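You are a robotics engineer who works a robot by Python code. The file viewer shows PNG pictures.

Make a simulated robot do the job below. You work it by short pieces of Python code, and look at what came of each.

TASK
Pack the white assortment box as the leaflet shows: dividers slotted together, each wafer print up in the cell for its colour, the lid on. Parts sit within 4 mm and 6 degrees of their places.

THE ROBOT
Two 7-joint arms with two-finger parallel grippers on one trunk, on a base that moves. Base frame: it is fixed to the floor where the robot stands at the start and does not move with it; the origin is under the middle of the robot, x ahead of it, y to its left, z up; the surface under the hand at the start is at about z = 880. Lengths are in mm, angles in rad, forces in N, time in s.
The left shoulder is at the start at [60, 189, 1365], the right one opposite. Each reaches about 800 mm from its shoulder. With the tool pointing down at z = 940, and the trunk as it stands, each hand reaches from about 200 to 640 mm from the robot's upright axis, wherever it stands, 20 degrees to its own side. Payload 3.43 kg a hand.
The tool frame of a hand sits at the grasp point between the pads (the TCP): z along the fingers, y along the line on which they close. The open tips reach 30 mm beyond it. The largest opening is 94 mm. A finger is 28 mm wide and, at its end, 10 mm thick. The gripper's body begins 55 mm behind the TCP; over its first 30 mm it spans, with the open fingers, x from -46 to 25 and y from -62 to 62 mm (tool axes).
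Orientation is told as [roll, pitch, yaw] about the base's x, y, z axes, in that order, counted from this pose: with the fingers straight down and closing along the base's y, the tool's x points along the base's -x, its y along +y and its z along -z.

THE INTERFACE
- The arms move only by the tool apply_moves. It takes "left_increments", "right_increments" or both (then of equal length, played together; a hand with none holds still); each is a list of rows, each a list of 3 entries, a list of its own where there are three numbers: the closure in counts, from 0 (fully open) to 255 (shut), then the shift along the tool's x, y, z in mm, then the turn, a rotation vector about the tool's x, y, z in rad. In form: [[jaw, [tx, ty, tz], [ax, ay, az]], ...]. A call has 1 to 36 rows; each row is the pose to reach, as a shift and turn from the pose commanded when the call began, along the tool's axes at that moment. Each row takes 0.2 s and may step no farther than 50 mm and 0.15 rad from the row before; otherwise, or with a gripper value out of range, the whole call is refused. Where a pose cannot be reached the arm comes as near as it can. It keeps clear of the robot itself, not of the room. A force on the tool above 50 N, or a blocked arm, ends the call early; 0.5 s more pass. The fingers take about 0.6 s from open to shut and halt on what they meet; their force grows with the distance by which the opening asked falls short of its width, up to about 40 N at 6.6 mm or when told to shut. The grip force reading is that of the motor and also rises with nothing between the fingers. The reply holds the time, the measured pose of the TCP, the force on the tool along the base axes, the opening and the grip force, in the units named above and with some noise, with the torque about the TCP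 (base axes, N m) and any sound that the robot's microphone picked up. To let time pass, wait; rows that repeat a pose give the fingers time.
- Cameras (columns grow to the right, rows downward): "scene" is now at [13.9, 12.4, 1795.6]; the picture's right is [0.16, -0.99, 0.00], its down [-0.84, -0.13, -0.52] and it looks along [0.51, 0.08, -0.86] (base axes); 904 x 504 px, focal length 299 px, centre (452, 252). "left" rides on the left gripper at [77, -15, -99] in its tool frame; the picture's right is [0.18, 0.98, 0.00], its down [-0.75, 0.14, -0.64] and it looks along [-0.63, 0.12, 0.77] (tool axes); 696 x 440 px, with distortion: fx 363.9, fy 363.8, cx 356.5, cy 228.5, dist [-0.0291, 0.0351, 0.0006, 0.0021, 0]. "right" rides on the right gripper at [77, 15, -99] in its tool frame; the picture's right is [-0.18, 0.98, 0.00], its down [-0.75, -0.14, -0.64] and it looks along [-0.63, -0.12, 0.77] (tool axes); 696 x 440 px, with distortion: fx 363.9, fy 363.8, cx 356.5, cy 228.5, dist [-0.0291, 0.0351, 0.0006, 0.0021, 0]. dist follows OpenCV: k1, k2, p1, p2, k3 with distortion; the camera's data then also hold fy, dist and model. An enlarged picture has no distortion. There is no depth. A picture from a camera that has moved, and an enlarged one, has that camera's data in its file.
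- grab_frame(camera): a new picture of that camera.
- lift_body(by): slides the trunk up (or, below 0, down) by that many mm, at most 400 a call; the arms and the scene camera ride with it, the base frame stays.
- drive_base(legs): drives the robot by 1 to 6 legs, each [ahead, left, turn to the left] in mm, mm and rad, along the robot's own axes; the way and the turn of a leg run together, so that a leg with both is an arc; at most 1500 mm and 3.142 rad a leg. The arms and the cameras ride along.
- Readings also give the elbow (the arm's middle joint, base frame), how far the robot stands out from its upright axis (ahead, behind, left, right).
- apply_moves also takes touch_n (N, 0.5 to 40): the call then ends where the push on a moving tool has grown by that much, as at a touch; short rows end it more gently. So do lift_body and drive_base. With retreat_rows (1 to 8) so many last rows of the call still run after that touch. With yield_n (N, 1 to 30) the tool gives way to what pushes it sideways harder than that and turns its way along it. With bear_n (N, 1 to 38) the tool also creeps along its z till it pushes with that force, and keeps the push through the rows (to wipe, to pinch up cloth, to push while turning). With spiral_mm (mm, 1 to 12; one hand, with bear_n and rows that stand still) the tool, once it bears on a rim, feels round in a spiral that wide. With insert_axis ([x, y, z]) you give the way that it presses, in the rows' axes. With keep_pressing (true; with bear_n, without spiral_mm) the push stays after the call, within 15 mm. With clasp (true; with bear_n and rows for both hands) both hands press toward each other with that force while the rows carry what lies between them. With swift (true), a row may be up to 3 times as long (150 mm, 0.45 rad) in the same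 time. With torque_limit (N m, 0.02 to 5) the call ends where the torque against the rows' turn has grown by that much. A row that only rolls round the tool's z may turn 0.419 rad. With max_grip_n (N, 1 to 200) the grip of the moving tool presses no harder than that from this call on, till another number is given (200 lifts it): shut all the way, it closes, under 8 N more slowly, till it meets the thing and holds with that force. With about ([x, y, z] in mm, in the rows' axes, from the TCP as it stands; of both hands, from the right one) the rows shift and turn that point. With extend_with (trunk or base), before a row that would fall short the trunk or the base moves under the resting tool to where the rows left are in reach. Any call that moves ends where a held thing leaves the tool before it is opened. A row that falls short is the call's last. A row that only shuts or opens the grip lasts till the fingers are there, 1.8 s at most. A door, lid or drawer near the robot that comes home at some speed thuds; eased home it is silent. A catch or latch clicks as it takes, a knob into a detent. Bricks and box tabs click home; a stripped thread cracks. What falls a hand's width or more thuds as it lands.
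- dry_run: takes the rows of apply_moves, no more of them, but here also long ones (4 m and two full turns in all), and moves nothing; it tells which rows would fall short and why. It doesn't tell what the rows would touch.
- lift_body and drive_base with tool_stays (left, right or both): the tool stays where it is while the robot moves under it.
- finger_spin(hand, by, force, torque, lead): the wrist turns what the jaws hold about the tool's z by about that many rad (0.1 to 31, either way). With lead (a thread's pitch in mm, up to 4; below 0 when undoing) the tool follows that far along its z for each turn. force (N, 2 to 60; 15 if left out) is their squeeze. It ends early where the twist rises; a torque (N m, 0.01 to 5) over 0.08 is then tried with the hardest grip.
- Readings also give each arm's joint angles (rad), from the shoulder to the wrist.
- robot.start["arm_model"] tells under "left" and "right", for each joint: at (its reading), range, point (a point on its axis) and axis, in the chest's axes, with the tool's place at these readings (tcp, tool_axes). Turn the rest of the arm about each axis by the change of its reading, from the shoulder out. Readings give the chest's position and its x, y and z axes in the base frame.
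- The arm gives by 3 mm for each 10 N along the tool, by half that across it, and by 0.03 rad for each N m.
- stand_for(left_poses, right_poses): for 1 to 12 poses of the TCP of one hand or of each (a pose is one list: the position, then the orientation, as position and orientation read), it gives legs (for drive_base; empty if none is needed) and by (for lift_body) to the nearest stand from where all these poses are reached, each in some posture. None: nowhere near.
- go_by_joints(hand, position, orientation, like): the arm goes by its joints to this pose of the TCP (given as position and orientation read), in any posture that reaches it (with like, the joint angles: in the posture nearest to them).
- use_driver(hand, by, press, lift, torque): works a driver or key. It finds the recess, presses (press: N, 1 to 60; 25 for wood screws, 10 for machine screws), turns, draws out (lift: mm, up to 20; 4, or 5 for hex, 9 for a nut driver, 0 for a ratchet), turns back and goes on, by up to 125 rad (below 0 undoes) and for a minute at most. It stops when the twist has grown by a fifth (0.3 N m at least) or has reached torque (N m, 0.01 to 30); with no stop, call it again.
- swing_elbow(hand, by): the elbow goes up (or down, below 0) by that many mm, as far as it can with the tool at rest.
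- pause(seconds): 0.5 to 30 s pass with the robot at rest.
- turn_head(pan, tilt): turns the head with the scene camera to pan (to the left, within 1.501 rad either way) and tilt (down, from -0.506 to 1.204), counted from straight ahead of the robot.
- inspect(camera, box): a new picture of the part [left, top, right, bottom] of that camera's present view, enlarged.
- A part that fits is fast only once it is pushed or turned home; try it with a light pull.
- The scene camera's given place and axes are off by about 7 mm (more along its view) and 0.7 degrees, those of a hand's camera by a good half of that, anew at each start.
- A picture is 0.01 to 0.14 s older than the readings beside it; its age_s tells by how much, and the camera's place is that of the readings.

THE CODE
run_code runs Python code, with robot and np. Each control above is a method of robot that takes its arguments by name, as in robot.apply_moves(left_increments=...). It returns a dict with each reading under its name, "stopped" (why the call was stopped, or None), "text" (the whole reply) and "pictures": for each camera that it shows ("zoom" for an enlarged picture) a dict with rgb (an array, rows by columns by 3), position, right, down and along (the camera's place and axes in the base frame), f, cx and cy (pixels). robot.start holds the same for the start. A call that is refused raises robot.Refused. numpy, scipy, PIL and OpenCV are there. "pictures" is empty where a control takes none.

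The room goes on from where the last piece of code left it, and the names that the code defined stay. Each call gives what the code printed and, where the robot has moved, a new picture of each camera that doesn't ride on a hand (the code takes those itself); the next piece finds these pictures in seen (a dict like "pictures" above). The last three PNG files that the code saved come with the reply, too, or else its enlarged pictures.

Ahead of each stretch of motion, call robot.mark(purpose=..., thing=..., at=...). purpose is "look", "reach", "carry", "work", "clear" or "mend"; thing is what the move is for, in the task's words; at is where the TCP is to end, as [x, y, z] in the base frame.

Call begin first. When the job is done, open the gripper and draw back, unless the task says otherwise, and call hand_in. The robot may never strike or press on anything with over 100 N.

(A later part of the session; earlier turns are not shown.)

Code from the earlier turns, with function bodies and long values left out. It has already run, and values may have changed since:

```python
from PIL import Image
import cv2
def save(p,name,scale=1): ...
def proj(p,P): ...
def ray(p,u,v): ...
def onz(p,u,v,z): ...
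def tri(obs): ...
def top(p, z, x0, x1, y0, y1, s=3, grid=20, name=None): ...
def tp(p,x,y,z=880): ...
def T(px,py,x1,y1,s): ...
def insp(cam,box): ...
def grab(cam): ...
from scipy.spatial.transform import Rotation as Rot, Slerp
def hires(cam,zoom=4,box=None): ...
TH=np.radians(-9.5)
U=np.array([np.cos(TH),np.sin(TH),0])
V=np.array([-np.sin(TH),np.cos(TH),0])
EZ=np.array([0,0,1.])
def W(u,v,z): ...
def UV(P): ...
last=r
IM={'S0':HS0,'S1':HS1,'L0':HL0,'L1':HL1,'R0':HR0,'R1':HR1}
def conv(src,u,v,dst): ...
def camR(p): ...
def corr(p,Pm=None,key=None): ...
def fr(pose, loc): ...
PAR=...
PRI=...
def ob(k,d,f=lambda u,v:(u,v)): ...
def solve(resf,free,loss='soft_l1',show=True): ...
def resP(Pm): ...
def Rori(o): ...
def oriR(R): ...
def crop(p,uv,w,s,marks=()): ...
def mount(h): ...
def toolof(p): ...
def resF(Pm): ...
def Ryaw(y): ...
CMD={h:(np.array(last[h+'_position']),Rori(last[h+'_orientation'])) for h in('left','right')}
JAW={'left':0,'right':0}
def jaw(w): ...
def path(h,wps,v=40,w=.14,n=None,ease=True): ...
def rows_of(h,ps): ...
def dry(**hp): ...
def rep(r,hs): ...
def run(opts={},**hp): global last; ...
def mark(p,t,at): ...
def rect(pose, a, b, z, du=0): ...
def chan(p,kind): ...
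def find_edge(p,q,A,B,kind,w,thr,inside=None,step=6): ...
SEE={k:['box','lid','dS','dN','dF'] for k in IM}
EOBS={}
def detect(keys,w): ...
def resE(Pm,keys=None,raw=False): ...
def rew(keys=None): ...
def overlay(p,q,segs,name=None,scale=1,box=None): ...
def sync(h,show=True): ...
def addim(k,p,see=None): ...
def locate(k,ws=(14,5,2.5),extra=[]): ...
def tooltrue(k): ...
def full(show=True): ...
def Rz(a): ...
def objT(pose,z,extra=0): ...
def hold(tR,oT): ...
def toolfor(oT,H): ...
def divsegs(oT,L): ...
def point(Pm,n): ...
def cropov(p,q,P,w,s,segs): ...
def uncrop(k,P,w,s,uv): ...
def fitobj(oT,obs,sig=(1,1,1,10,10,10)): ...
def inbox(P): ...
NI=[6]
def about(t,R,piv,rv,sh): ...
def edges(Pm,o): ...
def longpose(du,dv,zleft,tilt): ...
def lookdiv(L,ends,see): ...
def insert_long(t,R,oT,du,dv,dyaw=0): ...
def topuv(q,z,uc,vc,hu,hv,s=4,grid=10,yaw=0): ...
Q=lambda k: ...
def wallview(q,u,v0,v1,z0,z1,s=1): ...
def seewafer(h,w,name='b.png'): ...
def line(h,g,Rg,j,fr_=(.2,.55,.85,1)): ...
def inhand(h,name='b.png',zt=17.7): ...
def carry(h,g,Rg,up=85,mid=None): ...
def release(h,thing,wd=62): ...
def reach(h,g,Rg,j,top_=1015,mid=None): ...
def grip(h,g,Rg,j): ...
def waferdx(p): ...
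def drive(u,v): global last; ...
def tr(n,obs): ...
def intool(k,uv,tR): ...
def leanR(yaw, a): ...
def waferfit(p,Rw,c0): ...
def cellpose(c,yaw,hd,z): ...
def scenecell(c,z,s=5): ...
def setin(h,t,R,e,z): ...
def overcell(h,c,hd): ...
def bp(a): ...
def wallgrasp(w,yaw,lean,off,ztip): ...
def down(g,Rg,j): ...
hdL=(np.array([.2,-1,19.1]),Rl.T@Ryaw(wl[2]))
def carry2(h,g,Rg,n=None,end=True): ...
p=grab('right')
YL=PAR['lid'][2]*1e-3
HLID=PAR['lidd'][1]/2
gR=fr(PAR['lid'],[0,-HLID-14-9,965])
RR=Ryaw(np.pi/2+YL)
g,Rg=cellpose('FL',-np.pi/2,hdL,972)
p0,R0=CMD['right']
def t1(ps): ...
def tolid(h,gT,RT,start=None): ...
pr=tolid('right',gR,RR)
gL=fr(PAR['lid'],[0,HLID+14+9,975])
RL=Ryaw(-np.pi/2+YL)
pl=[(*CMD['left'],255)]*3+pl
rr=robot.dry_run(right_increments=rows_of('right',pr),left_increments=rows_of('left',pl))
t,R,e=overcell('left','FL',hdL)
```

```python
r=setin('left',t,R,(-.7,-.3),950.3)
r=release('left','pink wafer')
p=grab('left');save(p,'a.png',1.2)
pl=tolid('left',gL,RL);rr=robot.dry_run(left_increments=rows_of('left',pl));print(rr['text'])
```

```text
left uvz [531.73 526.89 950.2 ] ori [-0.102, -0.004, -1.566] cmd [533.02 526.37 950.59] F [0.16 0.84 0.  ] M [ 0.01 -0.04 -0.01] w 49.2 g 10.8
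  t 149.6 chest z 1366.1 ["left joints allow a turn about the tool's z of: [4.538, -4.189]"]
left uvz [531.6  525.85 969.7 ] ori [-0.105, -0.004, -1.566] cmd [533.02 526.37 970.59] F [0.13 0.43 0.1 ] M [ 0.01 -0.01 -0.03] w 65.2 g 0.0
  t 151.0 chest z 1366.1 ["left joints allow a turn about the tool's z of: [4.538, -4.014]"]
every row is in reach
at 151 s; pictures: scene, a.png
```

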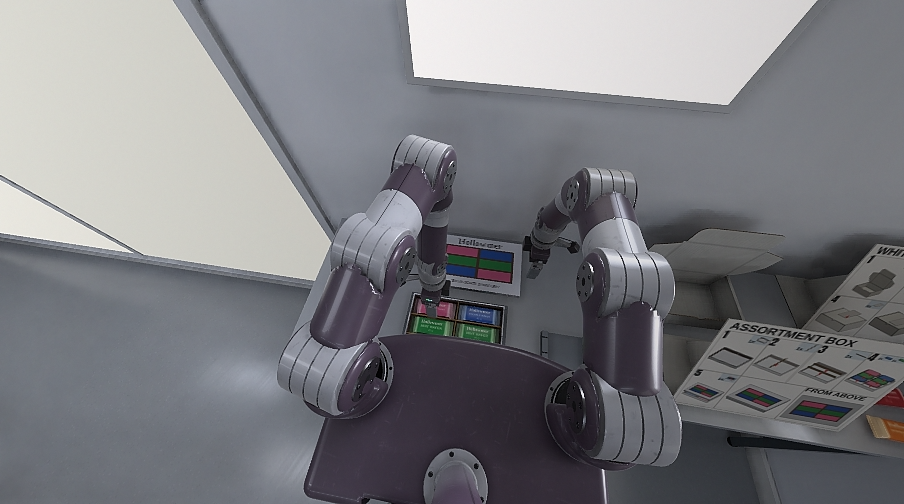

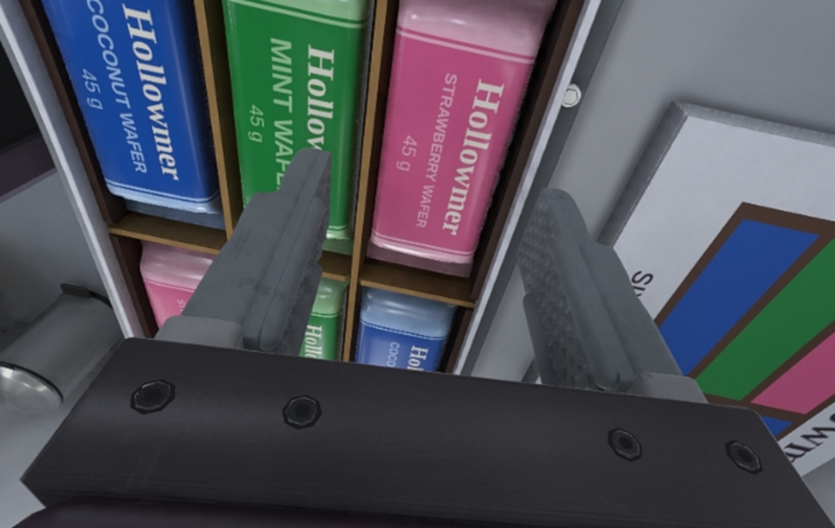

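```python
mark('reach','lid',gL-EZ*61)
r=run(left=pl);print(last['right_joint angles'],last['left_joint angles'])
HS31=hires('scene',6,[385,210,565,350]);addim('S31',HS31,['lid']);locate('S31',(5,3))
SEE['S31']=['lid','box','dS2','dF2'];locate('S31',(4,3),['box','dS2','dF2']);print(PAR['box'],PAR['dS2'],PAR['dF2'])
def boxview(k,z=895.6,s=5):
    b=PAR['box'];im=topuv(Q(k),z,b[0],b[1],100,150,s,0,b[2]*1e-3)
    im=np.clip(255*(im/255.)**.65,0,255).astype(np.uint8)
    for cu in(-59.2,0,59.2):
        for cv in(-68.6,68.6):
            cv2.rectangle(im,(int((150-cv-64.3)*s),int((100-cu-26)*s)),(int((150-cv+64.3)*s),int((100-cu+26)*s)),(255,255,0),1)
    return im
Image.fromarray(boxview('S31')).save('a.png')
for h,k in(('left','L31'),('right','R31')):
    addim(k,hires(h,3,[0,0,696,330]),['lid']);locate(k,(12,4,2.5));tooltrue(k)
NI[0]=32
save({'rgb':np.vstack([overlay(IM[k],Q(k),edges(PAR,'lid')) for k in('L31','R31')])},'b.png',.5)
```

```text
left uvz [710.07 585.73 974.4 ] ori [-0.004, -0.002, -1.565] cmd [711.56 584.89 975.  ] F [ 0.61  0.61 -0.2 ] M [-0.02  0.03  0.02] w 94.2 g 0.0
  t 153.7 chest z 1366.1 ["left joints allow a turn about the tool's z of: [1.396, -4.538]"]
[-0.056, 1.159, 0.269, 1.326, 0.003, 0.384, -1.517] [-0.028, 1.264, 0.044, 1.484, 0.003, 0.353, -1.543]
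S31 [-0.11  0.02  0.46  0.36 -0.24 -0.07] [('lid', [0, 1, 2, 3, 4, 5, 6, 7], 0.14)]
S31 [-0.3  -0.33  0.15  0.04 -0.08 -0.13] [('lid', [0, 1, 2, 3, 4, 5, 6, 7], 0.14), ('box', [0, 1, 2, 4, 5, 8, 9, 10], 0.67), ('dS2', [0, 1, 2], 0.26), ('dF2', [0, 1, 3], 0.11)]
[470.54 457.59   7.02] [470.45 456.95   6.67 908.07] [500.65 457.01   5.86 908.  ]
L31 [ 0.1  -0.13 -0.5   0.17  0.58  0.3 ] [('lid', [1, 2, 5, 6, 7], 0.53)]
L31 tool [711.14 586.49 973.75] [   -3.13     0.1  -1564.16]
R31 [-0.71  0.18  1.45 -0.02 -0.67 -1.12] [('lid', [0, 1, 4, 5, 7], 0.49)]
R31 tool [715.47 246.01 974.77] [  -0.7     0.47 1573.96]
at 154 s; pictures: scene, a.png, b.png
```

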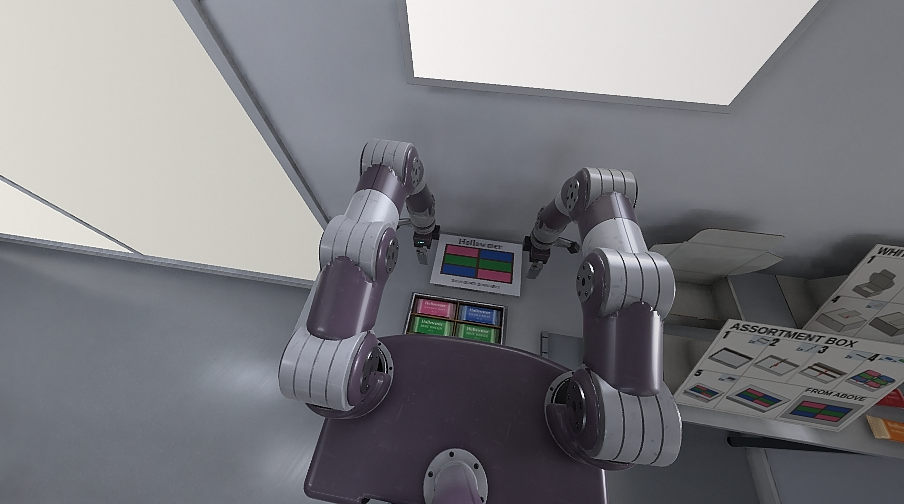

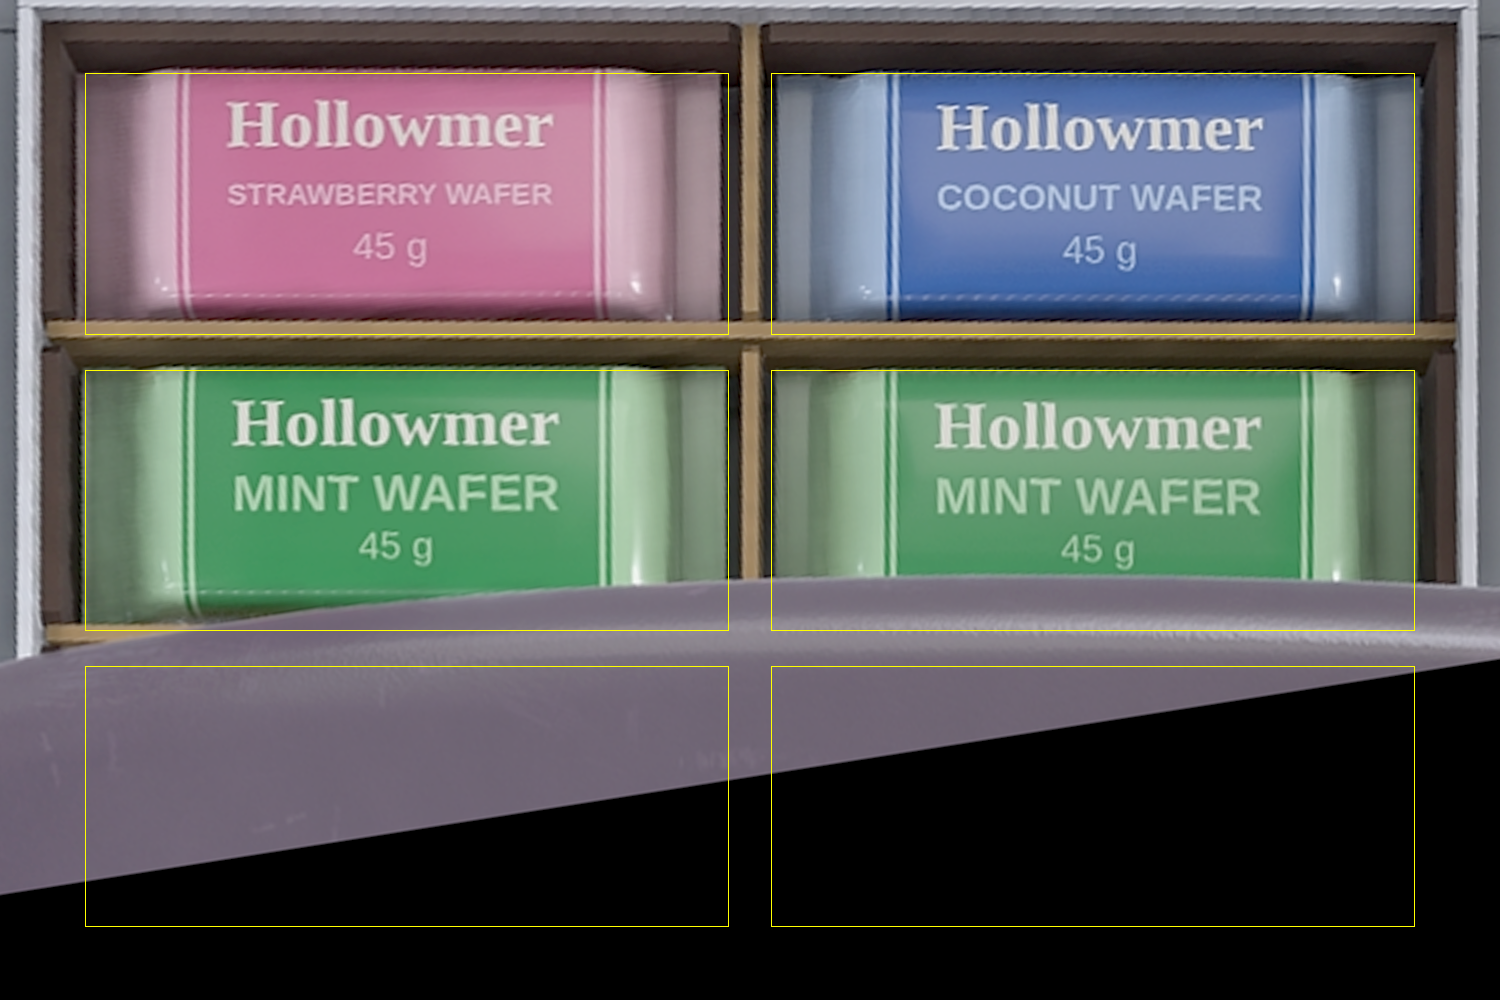

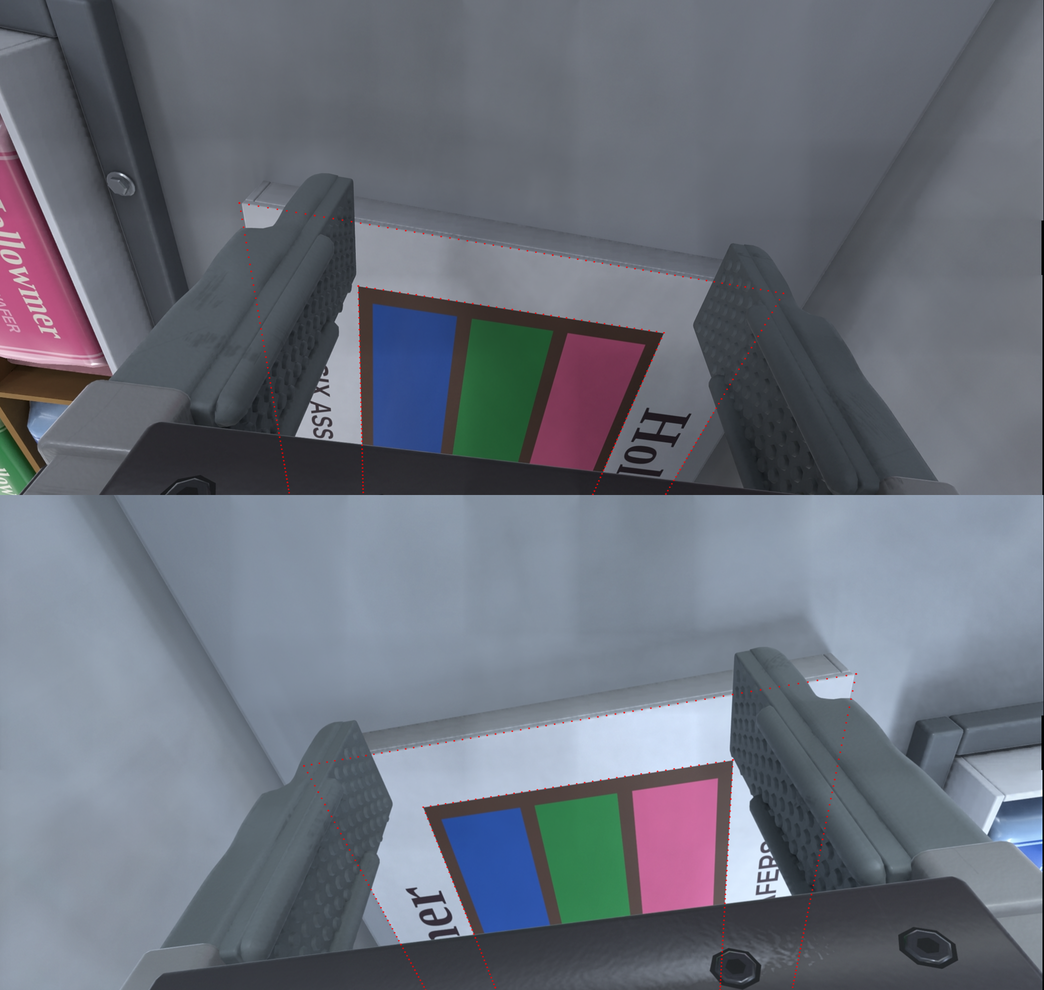

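```python
CMD['left']=tooltrue('L31');CMD['right']=tooltrue('R31')
def side(sg,gap,z):return fr(PAR['lid'],[0,sg*(HLID+14+gap),z])
seq=[(9,967),(9,952),(9,936),(8,923),(6,916),(3.5,914),(2.2,914)]
mark('reach','lid',side(-1,0,914))
r=run(left=[(side(1,*s),RL,0) for s in seq],right=[(side(-1,*s),RR,0) for s in seq])
for h,k in(('left','L32'),('right','R32')):
    addim(k,hires(h,3,[0,0,696,330]),['lid']);locate(k,(14,5,2.5));tt=tooltrue(k);b=objT(PAR['lid'],0);print('in lid frame',b[1].T@(tt[0]-b[0]))
NI[0]=33
save({'rgb':np.vstack([overlay(IM[k],Q(k),edges(PAR,'lid')) for k in('L32','R32')])},'b.png',.6)
```

```text
L31 tool [711.14 586.49 973.75] [   -3.13     0.1  -1564.16]
R31 tool [715.47 246.01 974.77] [  -0.7     0.47 1573.96]
left uvz [709.53 577.42 915.1 ] ori [0.005, 0.0, -1.571] cmd [711.58 578.09 914.  ] F [-0.97 -0.26 -0.6 ] M [-0.03  0.04 -0.02] w 94.2 g 0.0
right uvz [710.38 250.58 913.1 ] ori [0.0, -0.001, 1.575] cmd [712.62 252.01 914.  ] F [-0.66  0.9  -0.8 ] M [ 0.02 -0.01 -0.02] w 93.7 g 0.0
  t 155.4 chest z 1366.1 ["left joints allow a turn about the tool's z of: [1.396, -4.538]", "right joints allow a turn about the tool's z of: [4.363, -1.396]"]
L32 [ 1.65 -0.68  2.27  1.76  1.26 -0.  ] [('lid', [2, 5, 6], 0.31)]
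L32 tool [712.84 576.36 913.24] [    4.25     2.14 -1572.2 ]
in lid frame [  1.26 161.31 913.24]
R32 [ 0.13 -1.13  2.44  1.62 -0.15 -1.05] [('lid', [0, 4], 0.24)]
R32 tool [711.81 253.25 911.82] [   0.28   -0.2  1574.16]
in lid frame [  -0.8  -161.8   911.82]
at 155 s; pictures: scene, b.png
```

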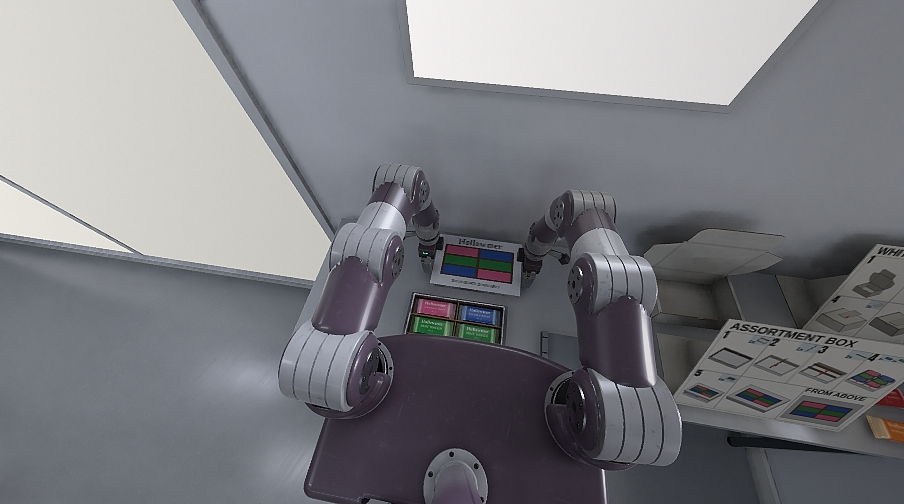

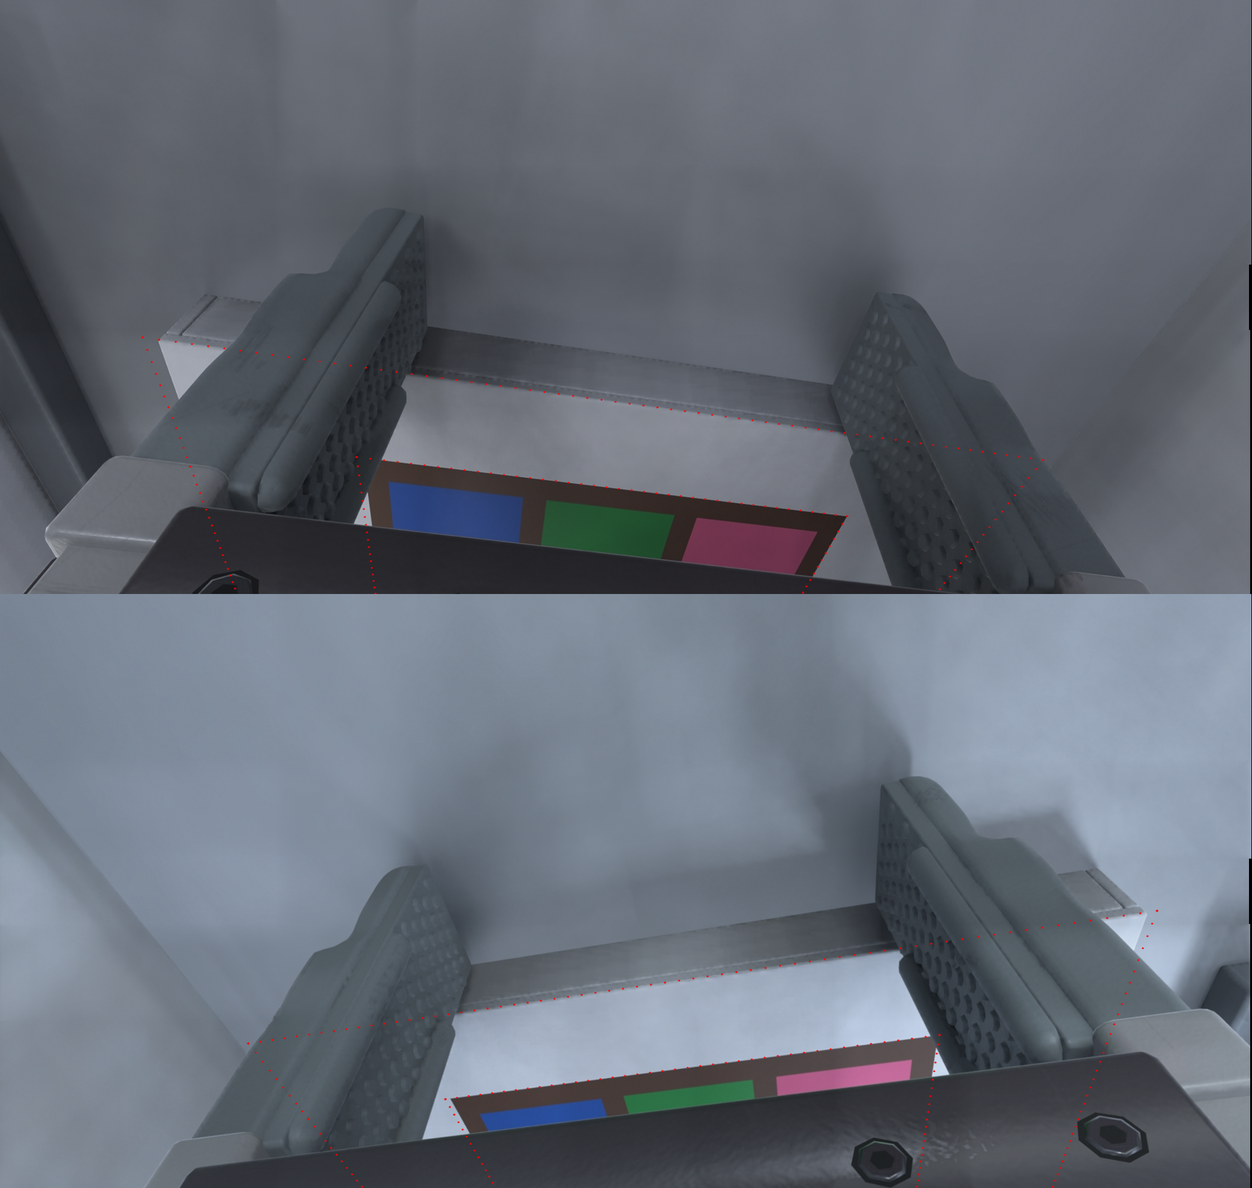

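```python
mark('reach','lid',side(-1,0,914))
ABOUT=[-161,0,24]
r=robot.apply_moves(left_increments=[[0,[0,0,0],[0,0,0]]]*3,right_increments=[[0,[0,0,0],[0,0,0]]]*3,clasp=True,bear_n=10,about=ABOUT);last=r;rep(r,CMD)
for h,k in(('left','L33'),('right','R33')):
    addim(k,hires(h,3,[0,0,696,330]),['lid'])
addim('S33',hires('scene',6,[385,210,565,350]),['box','dF2']);locate('S33',(5,3));LID0=PAR['lid'].copy()
SEE['S33']=['box','dF2','lid'];locate('S33',(8,4,3),['lid']);print(LID0,PAR['lid']);NI[0]=34
save({'rgb':np.vstack([overlay(IM[k],Q(k),edges(PAR,'lid'))[400:990] for k in('L33','R33')])},'b.png',.8)
```

```text
left uvz [711.08 574.84 915.3 ] ori [0.005, 0.005, -1.57] cmd [711.58 578.09 914.  ] F [ 0.44 11.33  0.1 ] M [ 0.2  -0.05 -0.01] w 94.2 g 0.0
right uvz [710.2 254.1 913.9] ori [0.0, 0.003, 1.573] cmd [712.62 252.01 914.  ] F [  0.07 -10.13   0.5 ] M [-0.22  0.02 -0.03] w 93.7 g 0.0
  t 156.2 chest z 1366.1 ["left joints allow a turn about the tool's z of: [1.396, -4.538]", "right joints allow a turn about the tool's z of: [4.363, -1.396]"]
S33 [-0.4  -0.17  0.03  0.17 -0.12 -0.47] [('box', [0, 1, 2, 4, 5, 8, 9, 10], 0.66), ('dF2', [0, 1, 2, 3], 0.14)]
S33 [-0.43 -0.19  0.26  0.11 -0.07 -0.32] [('box', [0, 1, 2, 4, 5, 8, 9, 10], 0.55), ('dF2', [0, 1, 2, 3], 0.12), ('lid', [0, 1, 2, 3, 4, 5, 6, 7], 0.15)]
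[712.1  415.05   3.19] [711.72 414.88   1.85]
at 156 s; pictures: scene, b.png
```

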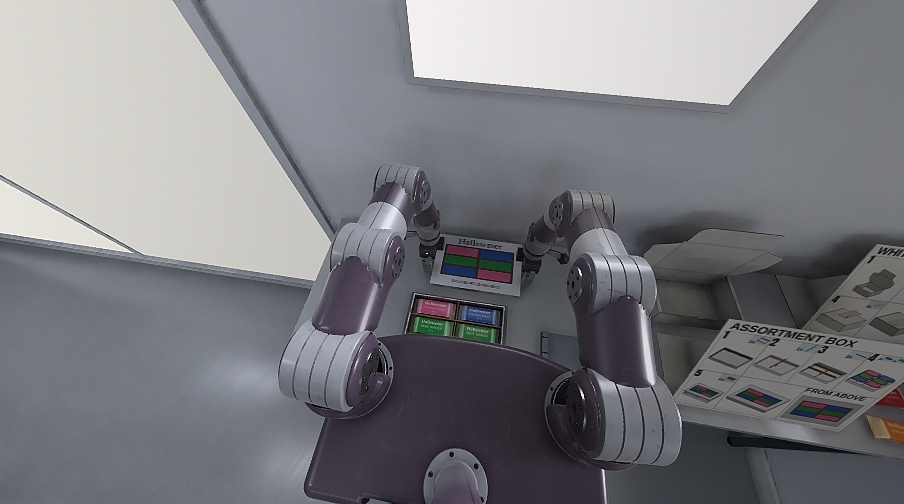

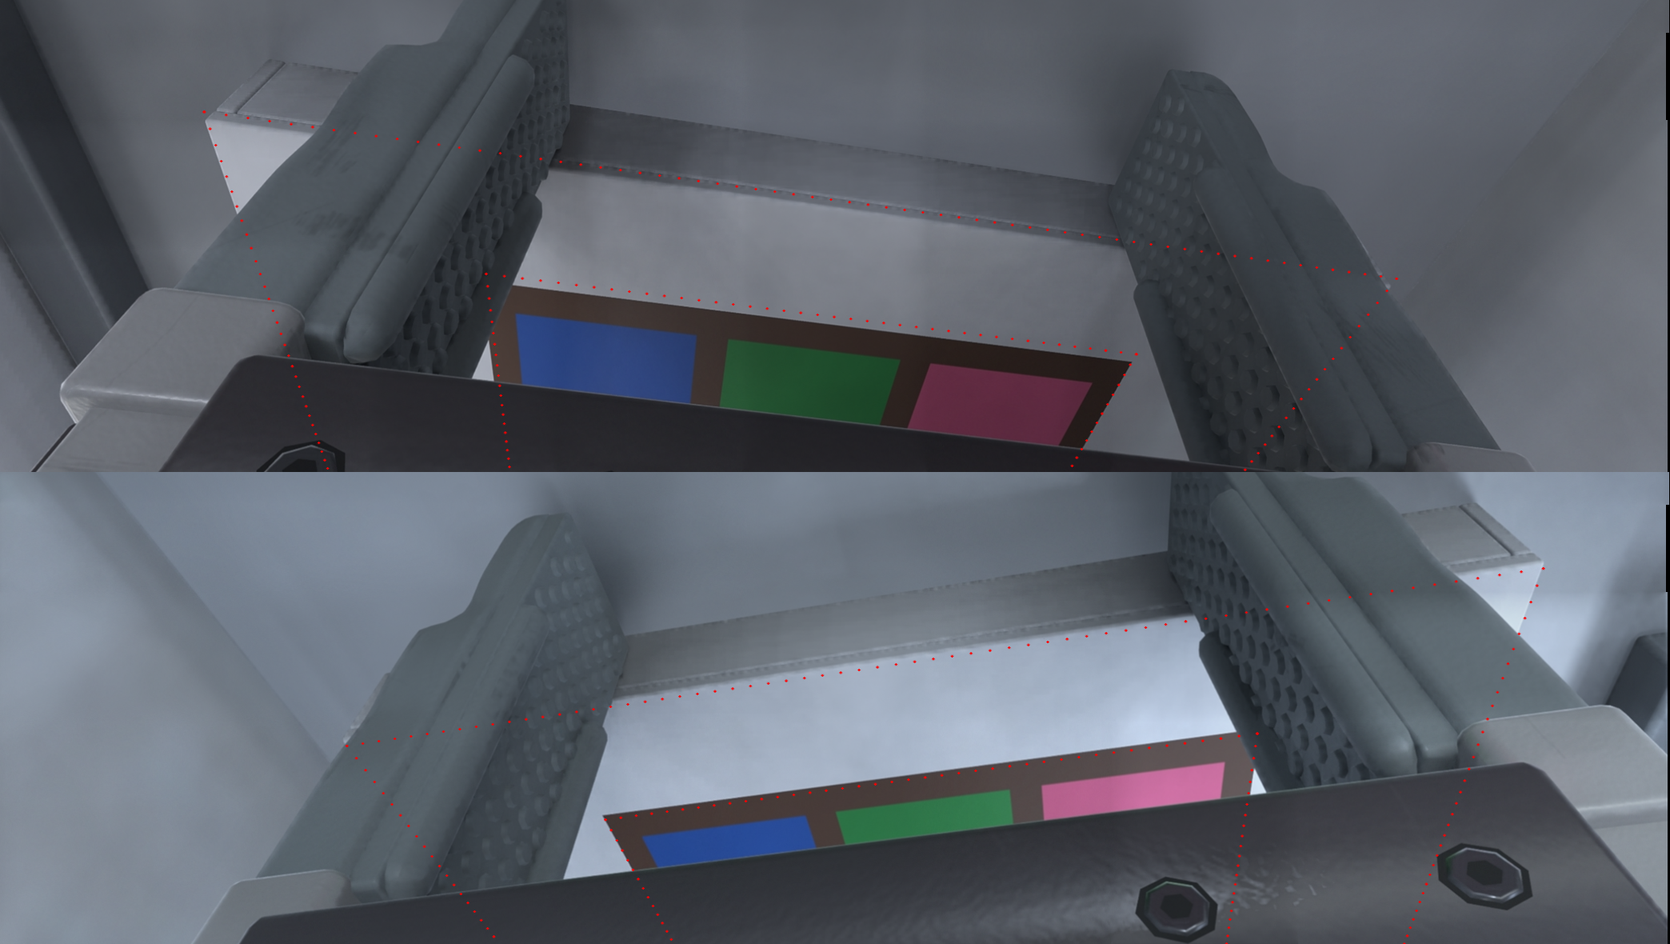

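```python
def clasp(seq,opts={}):
    """seq: list of (shift, rotvec) in base axes, for the lid's middle"""
    global last
    rows={h:[[0,(Rh.T@s).tolist(),(Rh.T@np.array(rv,float)).tolist()] for s,rv in seq] for h,Rh in((h,toolof(grab(h))[1]) for h in('left','right'))}
    r=robot.apply_moves(left_increments=rows['left'],right_increments=rows['right'],clasp=True,bear_n=10,about=ABOUT,**opts);last=r;rep(r,CMD);return r
mark('carry','lid',fr(PAR['box'],[0,-161,934]))
Z3=np.zeros(3)
r=clasp([(EZ*z,Z3) for z in(3,9,18,29,40,49,55,57)])
save({'rgb':np.hstack([grab(h)['rgb'] for h in('left','right')])},'b.png')
```

```text
left uvz [709.81 574.53 972.2 ] ori [0.003, 0.005, -1.57] cmd [711.58 578.09 914.  ] F [-0.27 11.31  0.  ] M [ 0.22 -0.09  0.  ] w 94.2 g 0.0
right uvz [711.55 253.92 970.5 ] ori [0.002, 0.003, 1.573] cmd [712.62 252.01 914.  ] F [ -0.17 -11.08   0.3 ] M [-0.22  0.05 -0.08] w 93.7 g 0.2
  t 158.3 chest z 1366.8 ["left joints allow a turn about the tool's z of: [1.396, -4.538]", "right joints allow a turn about the tool's z of: [4.363, -1.396]"]
at 158 s; pictures: scene, b.png
```

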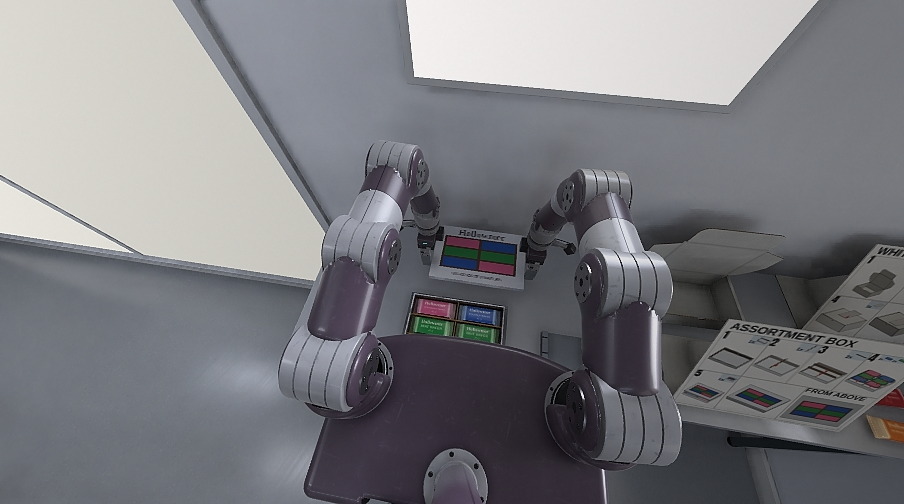

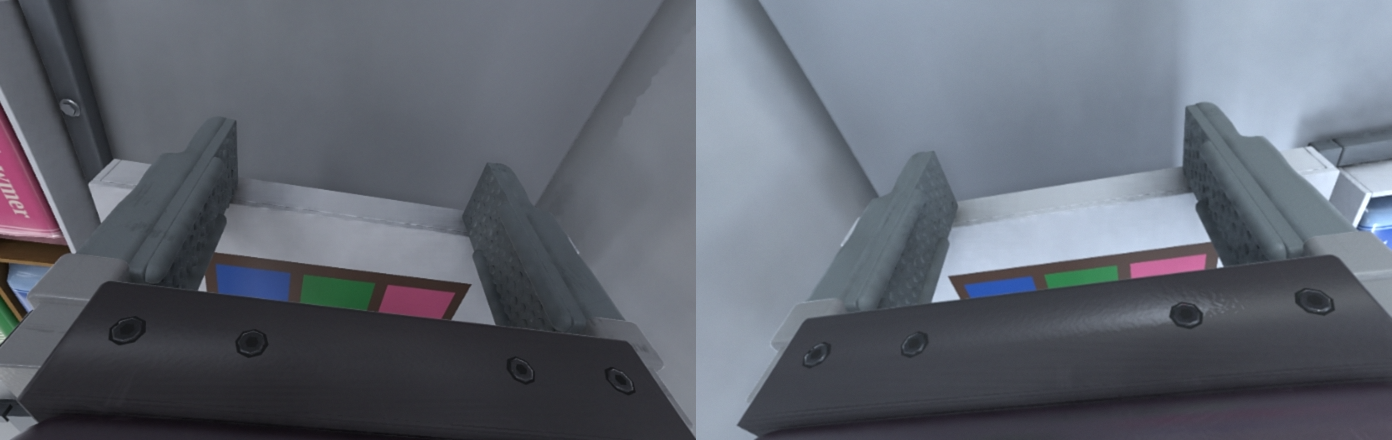

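```python
x,y,hd_=last['robot x, y, heading'];b0=UV([x,y,0])
drive(b0[0]-160,b0[1]+42.7)
addim('S34',hires('scene',6,[385,200,545,345]),['box']);locate('S34',(5,3));NI[0]=35
save(IM['S34'],'b.png');Image.fromarray(boxview('S34')[500:]).save('a.png')
```

```text
left uvz [549.56 616.66 972.3 ] ori [0.005, 0.005, -1.57] cmd [551.18 617.33 970.78] F [-0.14  9.3   0.5 ] M [ 0.18 -0.01  0.04] w 94.2 g 0.0
right uvz [549.7  297.71 972.1 ] ori [0.0, 0.003, 1.573] cmd [553.07 296.51 971.59] F [-0.19 -9.16 -0.2 ] M [-0.15  0.01 -0.06] w 93.7 g 0.1
  t 164.5 chest z 1366.0 []
[ 49.78 447.15  -0.16] None
S34 [-0.17 -0.18 -1.1   0.04 -1.01 -0.47] [('box', [0, 2, 3, 4, 6, 7, 8, 10], 0.56)]
at 165 s; pictures: scene, b.png, a.png
```

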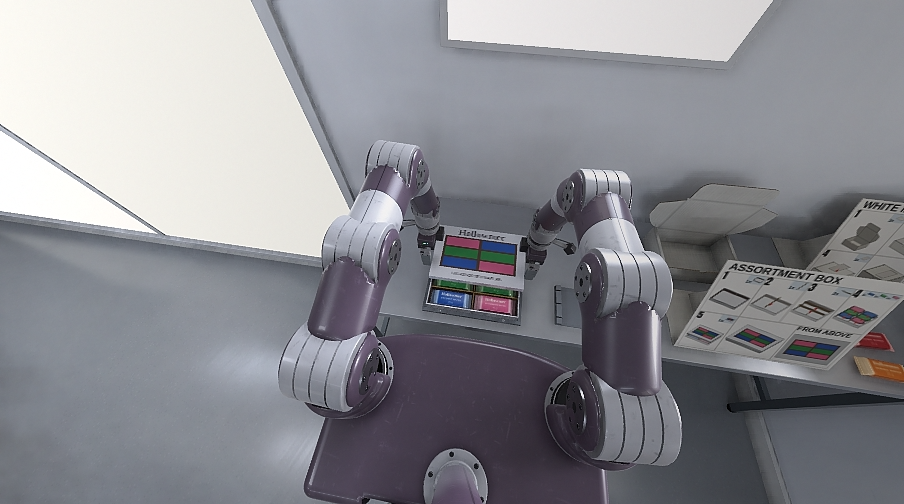

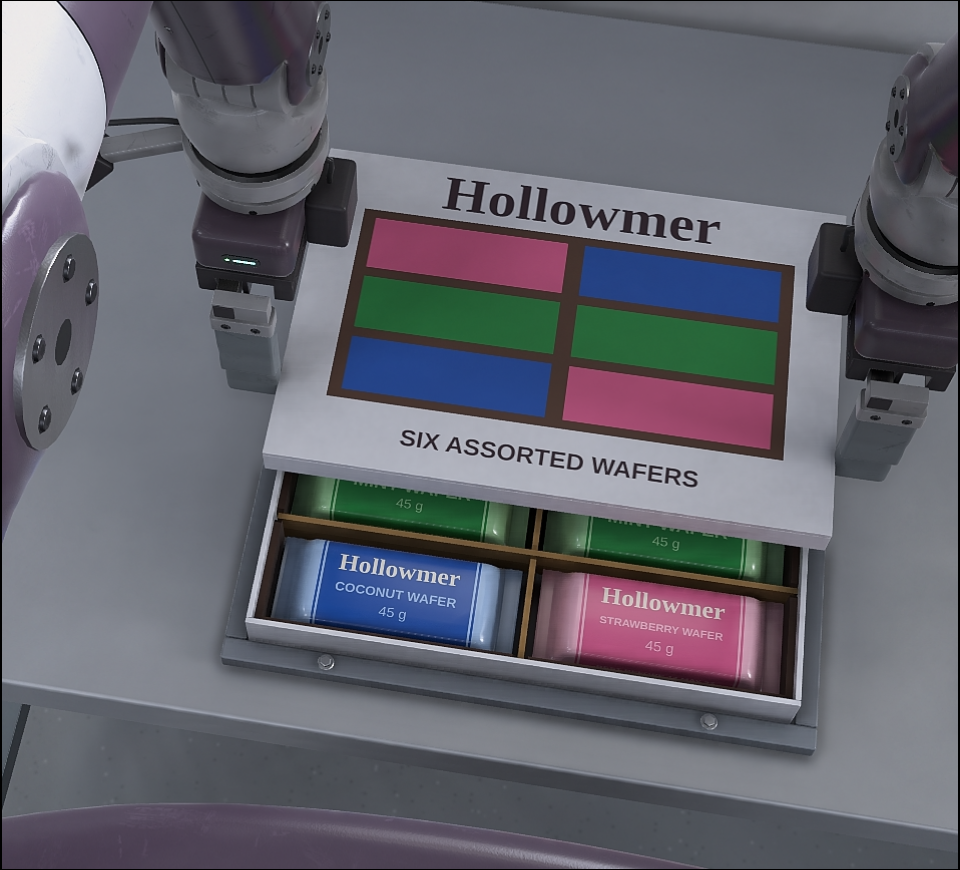

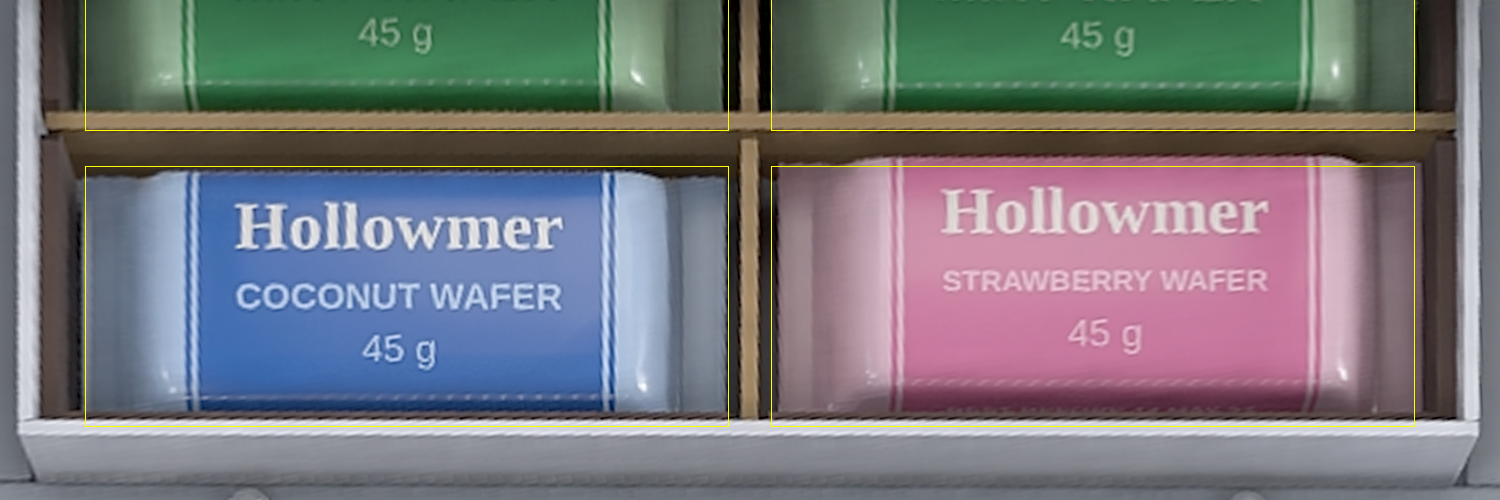

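```python
_edges2=edges
def lidT(x): return W(x[0],x[1],x[3]),Rz(TH+x[2]*1e-3)@Rot.from_rotvec([x[4]*1e-3,x[5]*1e-3,0]).as_matrix()
def edges(Pm,o):
    if o!='lid':return _edges2(Pm,o)
    p,R=lidT(Pm['lid6']);d=Pm['lidd'];q=Pm['prt']
    def rc(a,b,du):
        c=p+np.array([[-a/2+du,-b/2,0],[a/2+du,-b/2,0],[a/2+du,b/2,0],[-a/2+du,b/2,0]])@R.T;return [(c[i],c[(i+1)%4]) for i in range(4)]
    return rc(d[0],d[1],0)+[(b,a) for a,b in rc(*q)]
PAR['lid6']=np.array([552,457,2,955.3,0,0.]);PRI['lid6']=(PAR['lid6'].copy(),np.array([3,3,10,1.5,8,8]))
PAR['box']=np.array([470.4,457.44,5.4]);PRI['box']=(PAR['box'].copy(),np.array([.3,.3,1.]))
SEE['S34']=['box','lid','dN2'];locate('S34',(7,4,3),['lid6','box','dN2']);print(PAR['lid6'],PAR['box'],PAR['dN2'])
def joint(keys,ws,extra):
    for w_ in ws:
        detect(keys,w_)
        for it in range(3):
            s=solve(lambda Pm:resE(Pm,keys),['im_'+k for k in keys]+extra,show=False)
            if w_<6:rew(keys)
    print([(k,o,sorted(set(EOBS[k][o][:,0].astype(int).tolist())),round(float(np.sqrt((r**2).mean())),2)) for k,o,r in resE(PAR,keys,True)])
    for k in ['im_'+k for k in keys]+extra:print(k,PAR[k])
for h,k in(('left','L34'),('right','R34')):
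    addim(k,hires(h,3,[0,0,696,330]),['lid','box']);locate(k,(14,6))
joint(['S34','L34','R34'],(5,3),['lid6','box'])
save({'rgb':np.vstack([overlay(IM[k],Q(k),edges(PAR,'lid')+edges(PAR,'box')[:8])[250:900] for k in('L34','R34')])},'b.png',.8)
```

```text
S34 [-0.13 -0.14 -0.97  0.06 -0.84  0.5 ] [('box', [0, 2, 3, 4, 6, 7, 8, 10], 0.57), ('lid', [0, 1, 2, 3, 4, 5, 6, 7], 0.15), ('dN2', [0, 1, 2, 3], 0.06)]
[551.84 457.52   1.89 955.67  -0.38   2.92] [470.49 457.47   5.42] [440.99 457.28   5.3  908.23]
L34 [  3.89  -1.99   2.16 -17.95 -12.26   5.94] [('lid', [2, 5, 6], 1.96), ('box', [2, 3, 6, 7, 10], 3.14)]
R34 [ 0.76 -1.38  5.5  -9.    1.06  1.53] [('lid', [0, 4], 0.56), ('box', [4], 1.13)]
[('S34', 'box', [0, 2, 3, 4, 6, 7, 8, 10], 0.58), ('S34', 'lid', [0, 1, 2, 3, 4, 5, 6, 7], 0.22), ('S34', 'dN2', [0, 1, 2, 3], 0.16), ('L34', 'lid', [2, 5, 6], 0.92), ('L34', 'box', [2, 3, 6, 7], 0.2), ('R34', 'lid', [0, 4], 0.22), ('R34', 'box', [4, 8], 1.4)]
im_S34 [-0.38 -0.69 -1.29 -0.53 -0.64 -0.18]
im_L34 [ 0.94  0.43 -0.44  1.59  0.26 -0.06]
im_R34 [ 0.48  0.79  3.01 -0.34 -0.75  2.48]
lid6 [551.55 457.65   0.4  956.2   -6.26   5.82]
box [470.48 457.36   5.99]
at 165 s; pictures: b.png
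```

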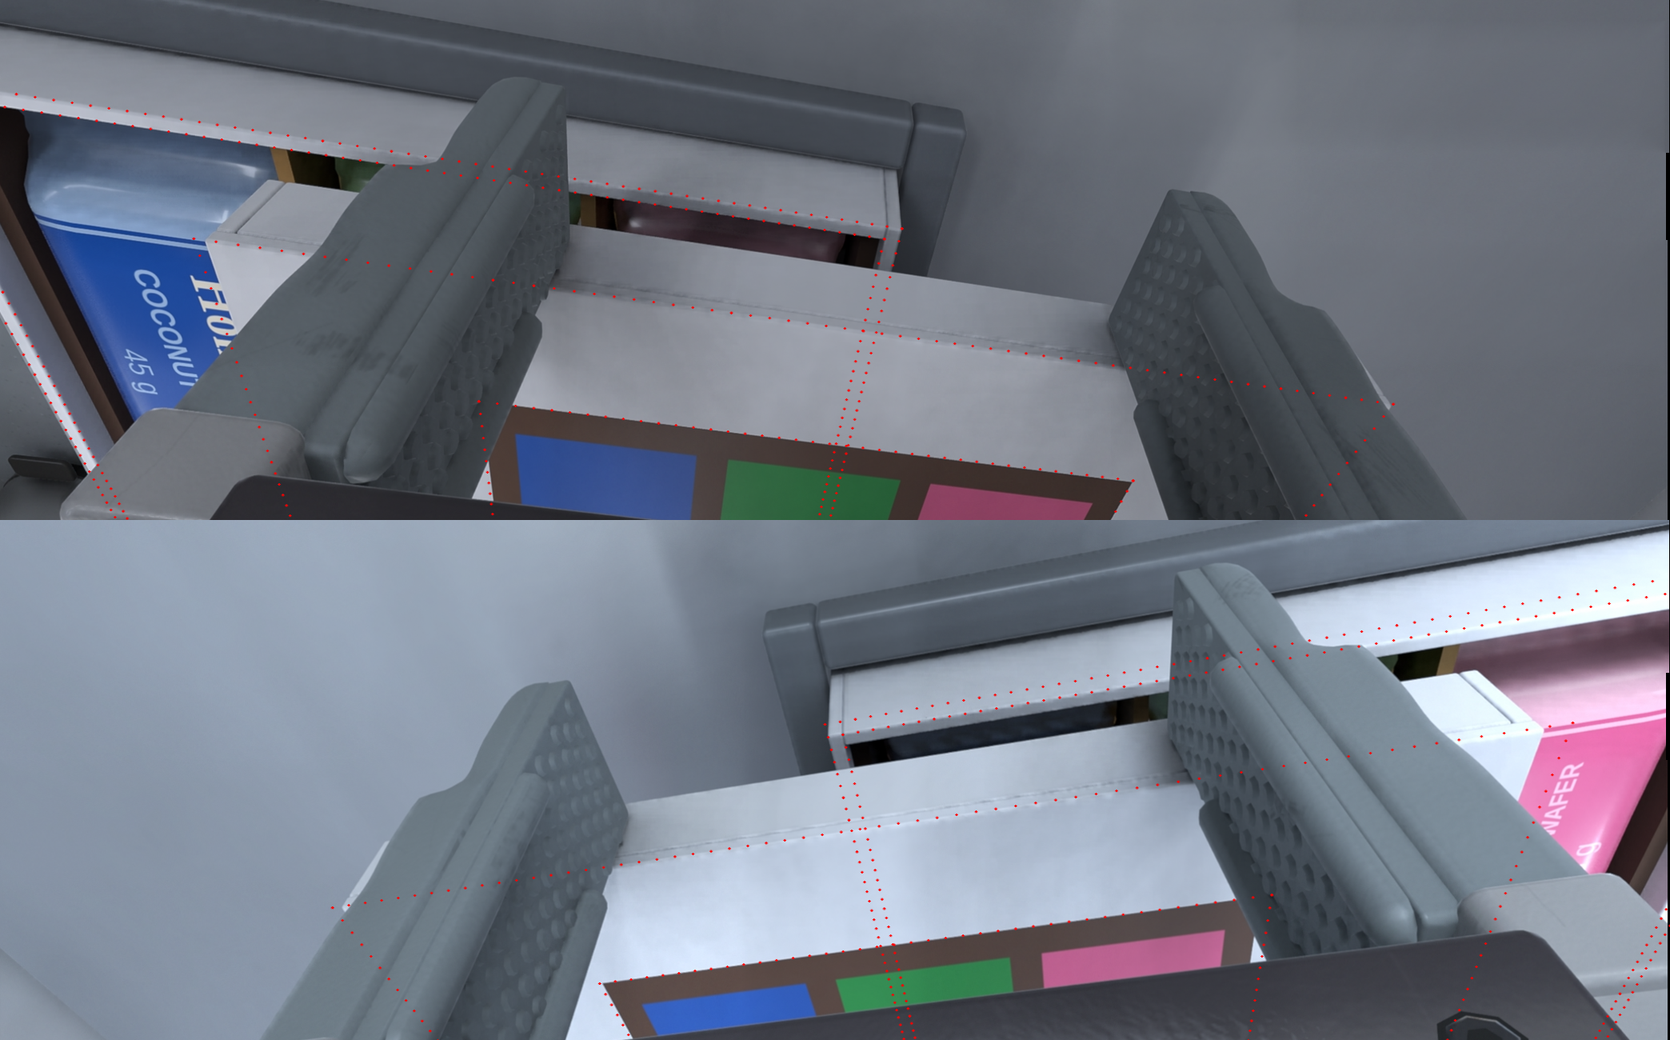

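```python
PAR['box']=np.array([470.49,457.47,5.4]);PAR['lid6']=np.array([551.84,457.52,1.89,955.67,-.38,2.92]);locate('S34',(3,),['lid6'])
q=Q('S34');BOLT=[onz(q,325.5,660.5,893),onz(q,709.5,719.5,893)]
mark('carry','lid',fr(PAR['box'],[0,-161,934]))
r=clasp([(-U*81.3*s-EZ*z,EZ*.0035*s) for s,z in((.06,0),(.2,0),(.38,1),(.57,2),(.75,3),(.89,5),(.97,8),(1,12),(1,16),(1,18))])
print(last['right_joint angles'],last['left_joint angles'])
def lookLid(init):
    n=NI[0];NI[0]+=1;k=f'S{n}'
    PAR['lid6']=np.array(init,float);PRI['lid6']=(PAR['lid6'].copy(),np.array([3,3,10,1,4,4]))
    addim(k,hires('scene',6,[385,200,545,345]),['lid'])
    # tie the picture to the fixed frame round the box by its two bolts
    ob_=[]
    for B in BOLT:
        a=crop(IM['S34'],proj(Q('S34'),B),24,8).astype(np.float32).mean(2);c=proj(Q(k),B);b=crop(IM[k],c,36,8).astype(np.float32).mean(2)
        m=cv2.matchTemplate(b,a,cv2.TM_CCOEFF_NORMED);i=np.unravel_index(m.argmax(),m.shape);ob_.append(c+(np.array(i[::-1])-48)/8)
    solve(lambda Pm:np.concatenate([(proj(corr(IM[k],Pm,k),B)-o)/.15 for B,o in zip(BOLT,ob_)]),['im_'+k],show=False)
    for w_ in(9,4,3):
        detect([k],w_)
        for it in range(2):solve(lambda Pm:resE(Pm,[k]),['lid6'],show=False);rew([k]) if w_<6 else 0
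    print('lid',PAR['lid6'],'minus box',PAR['lid6'][:3]-PAR['box'],[(sorted(set(EOBS[k][o][:,0].astype(int).tolist())),round(float(np.sqrt((r**2).mean())),2)) for k,o,r in resE(PAR,[k],True)])
    for h,c in(('left','L'),('right','R')):addim(f'{c}{n}',hires(h,3,[0,0,696,330]),['lid'])
    save({'rgb':np.vstack([IM[f'{c}{n}']['rgb'][300:900] for c in 'LR'])},'b.png',.8)
    save({'rgb':IM[k]['rgb'][520:780,200:860]},'a.png',2.2)
lookLid([470.5,457.5,5.4,937.7,-.4,2.9])
```

```text
S34 [-0.14 -0.14 -1.02  0.06 -0.84  0.51] [('box', [0, 2, 3, 4, 6, 7, 8, 10], 0.57), ('lid', [0, 1, 2, 3, 4, 5, 6, 7], 0.13), ('dN2', [0, 1, 2, 3], 0.12)]
left uvz [469.25 617.31 953.7 ] ori [0.003, 0.003, -1.57] cmd [551.18 617.33 970.78] F [ 1.26  9.44 -0.6 ] M [ 0.18 -0.04  0.06] w 94.2 g 0.1
right uvz [469.38 296.03 953.  ] ori [0.002, 0.003, 1.573] cmd [553.07 296.51 971.59] F [ 0.04 -9.32  0.4 ] M [-0.21  0.03 -0.05] w 93.7 g 0.1
  t 167.1 chest z 1367.5 ["left joints allow a turn about the tool's z of: [1.571, -4.712]", "right joints allow a turn about the tool's z of: [4.538, -1.571]"]
[-0.094, 1.042, 0.45, 1.55, -0.028, 0.098, -1.445] [-0.068, 1.155, 0.218, 1.709, -0.063, 0.054, -1.445]
lid [470.1  457.27   1.36 938.32   0.67   2.75] minus box [-0.39 -0.2  -4.04] [([0, 1, 2, 3, 4, 5, 6, 7], 0.16)]
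at 167 s; pictures: scene, b.png, a.png
```

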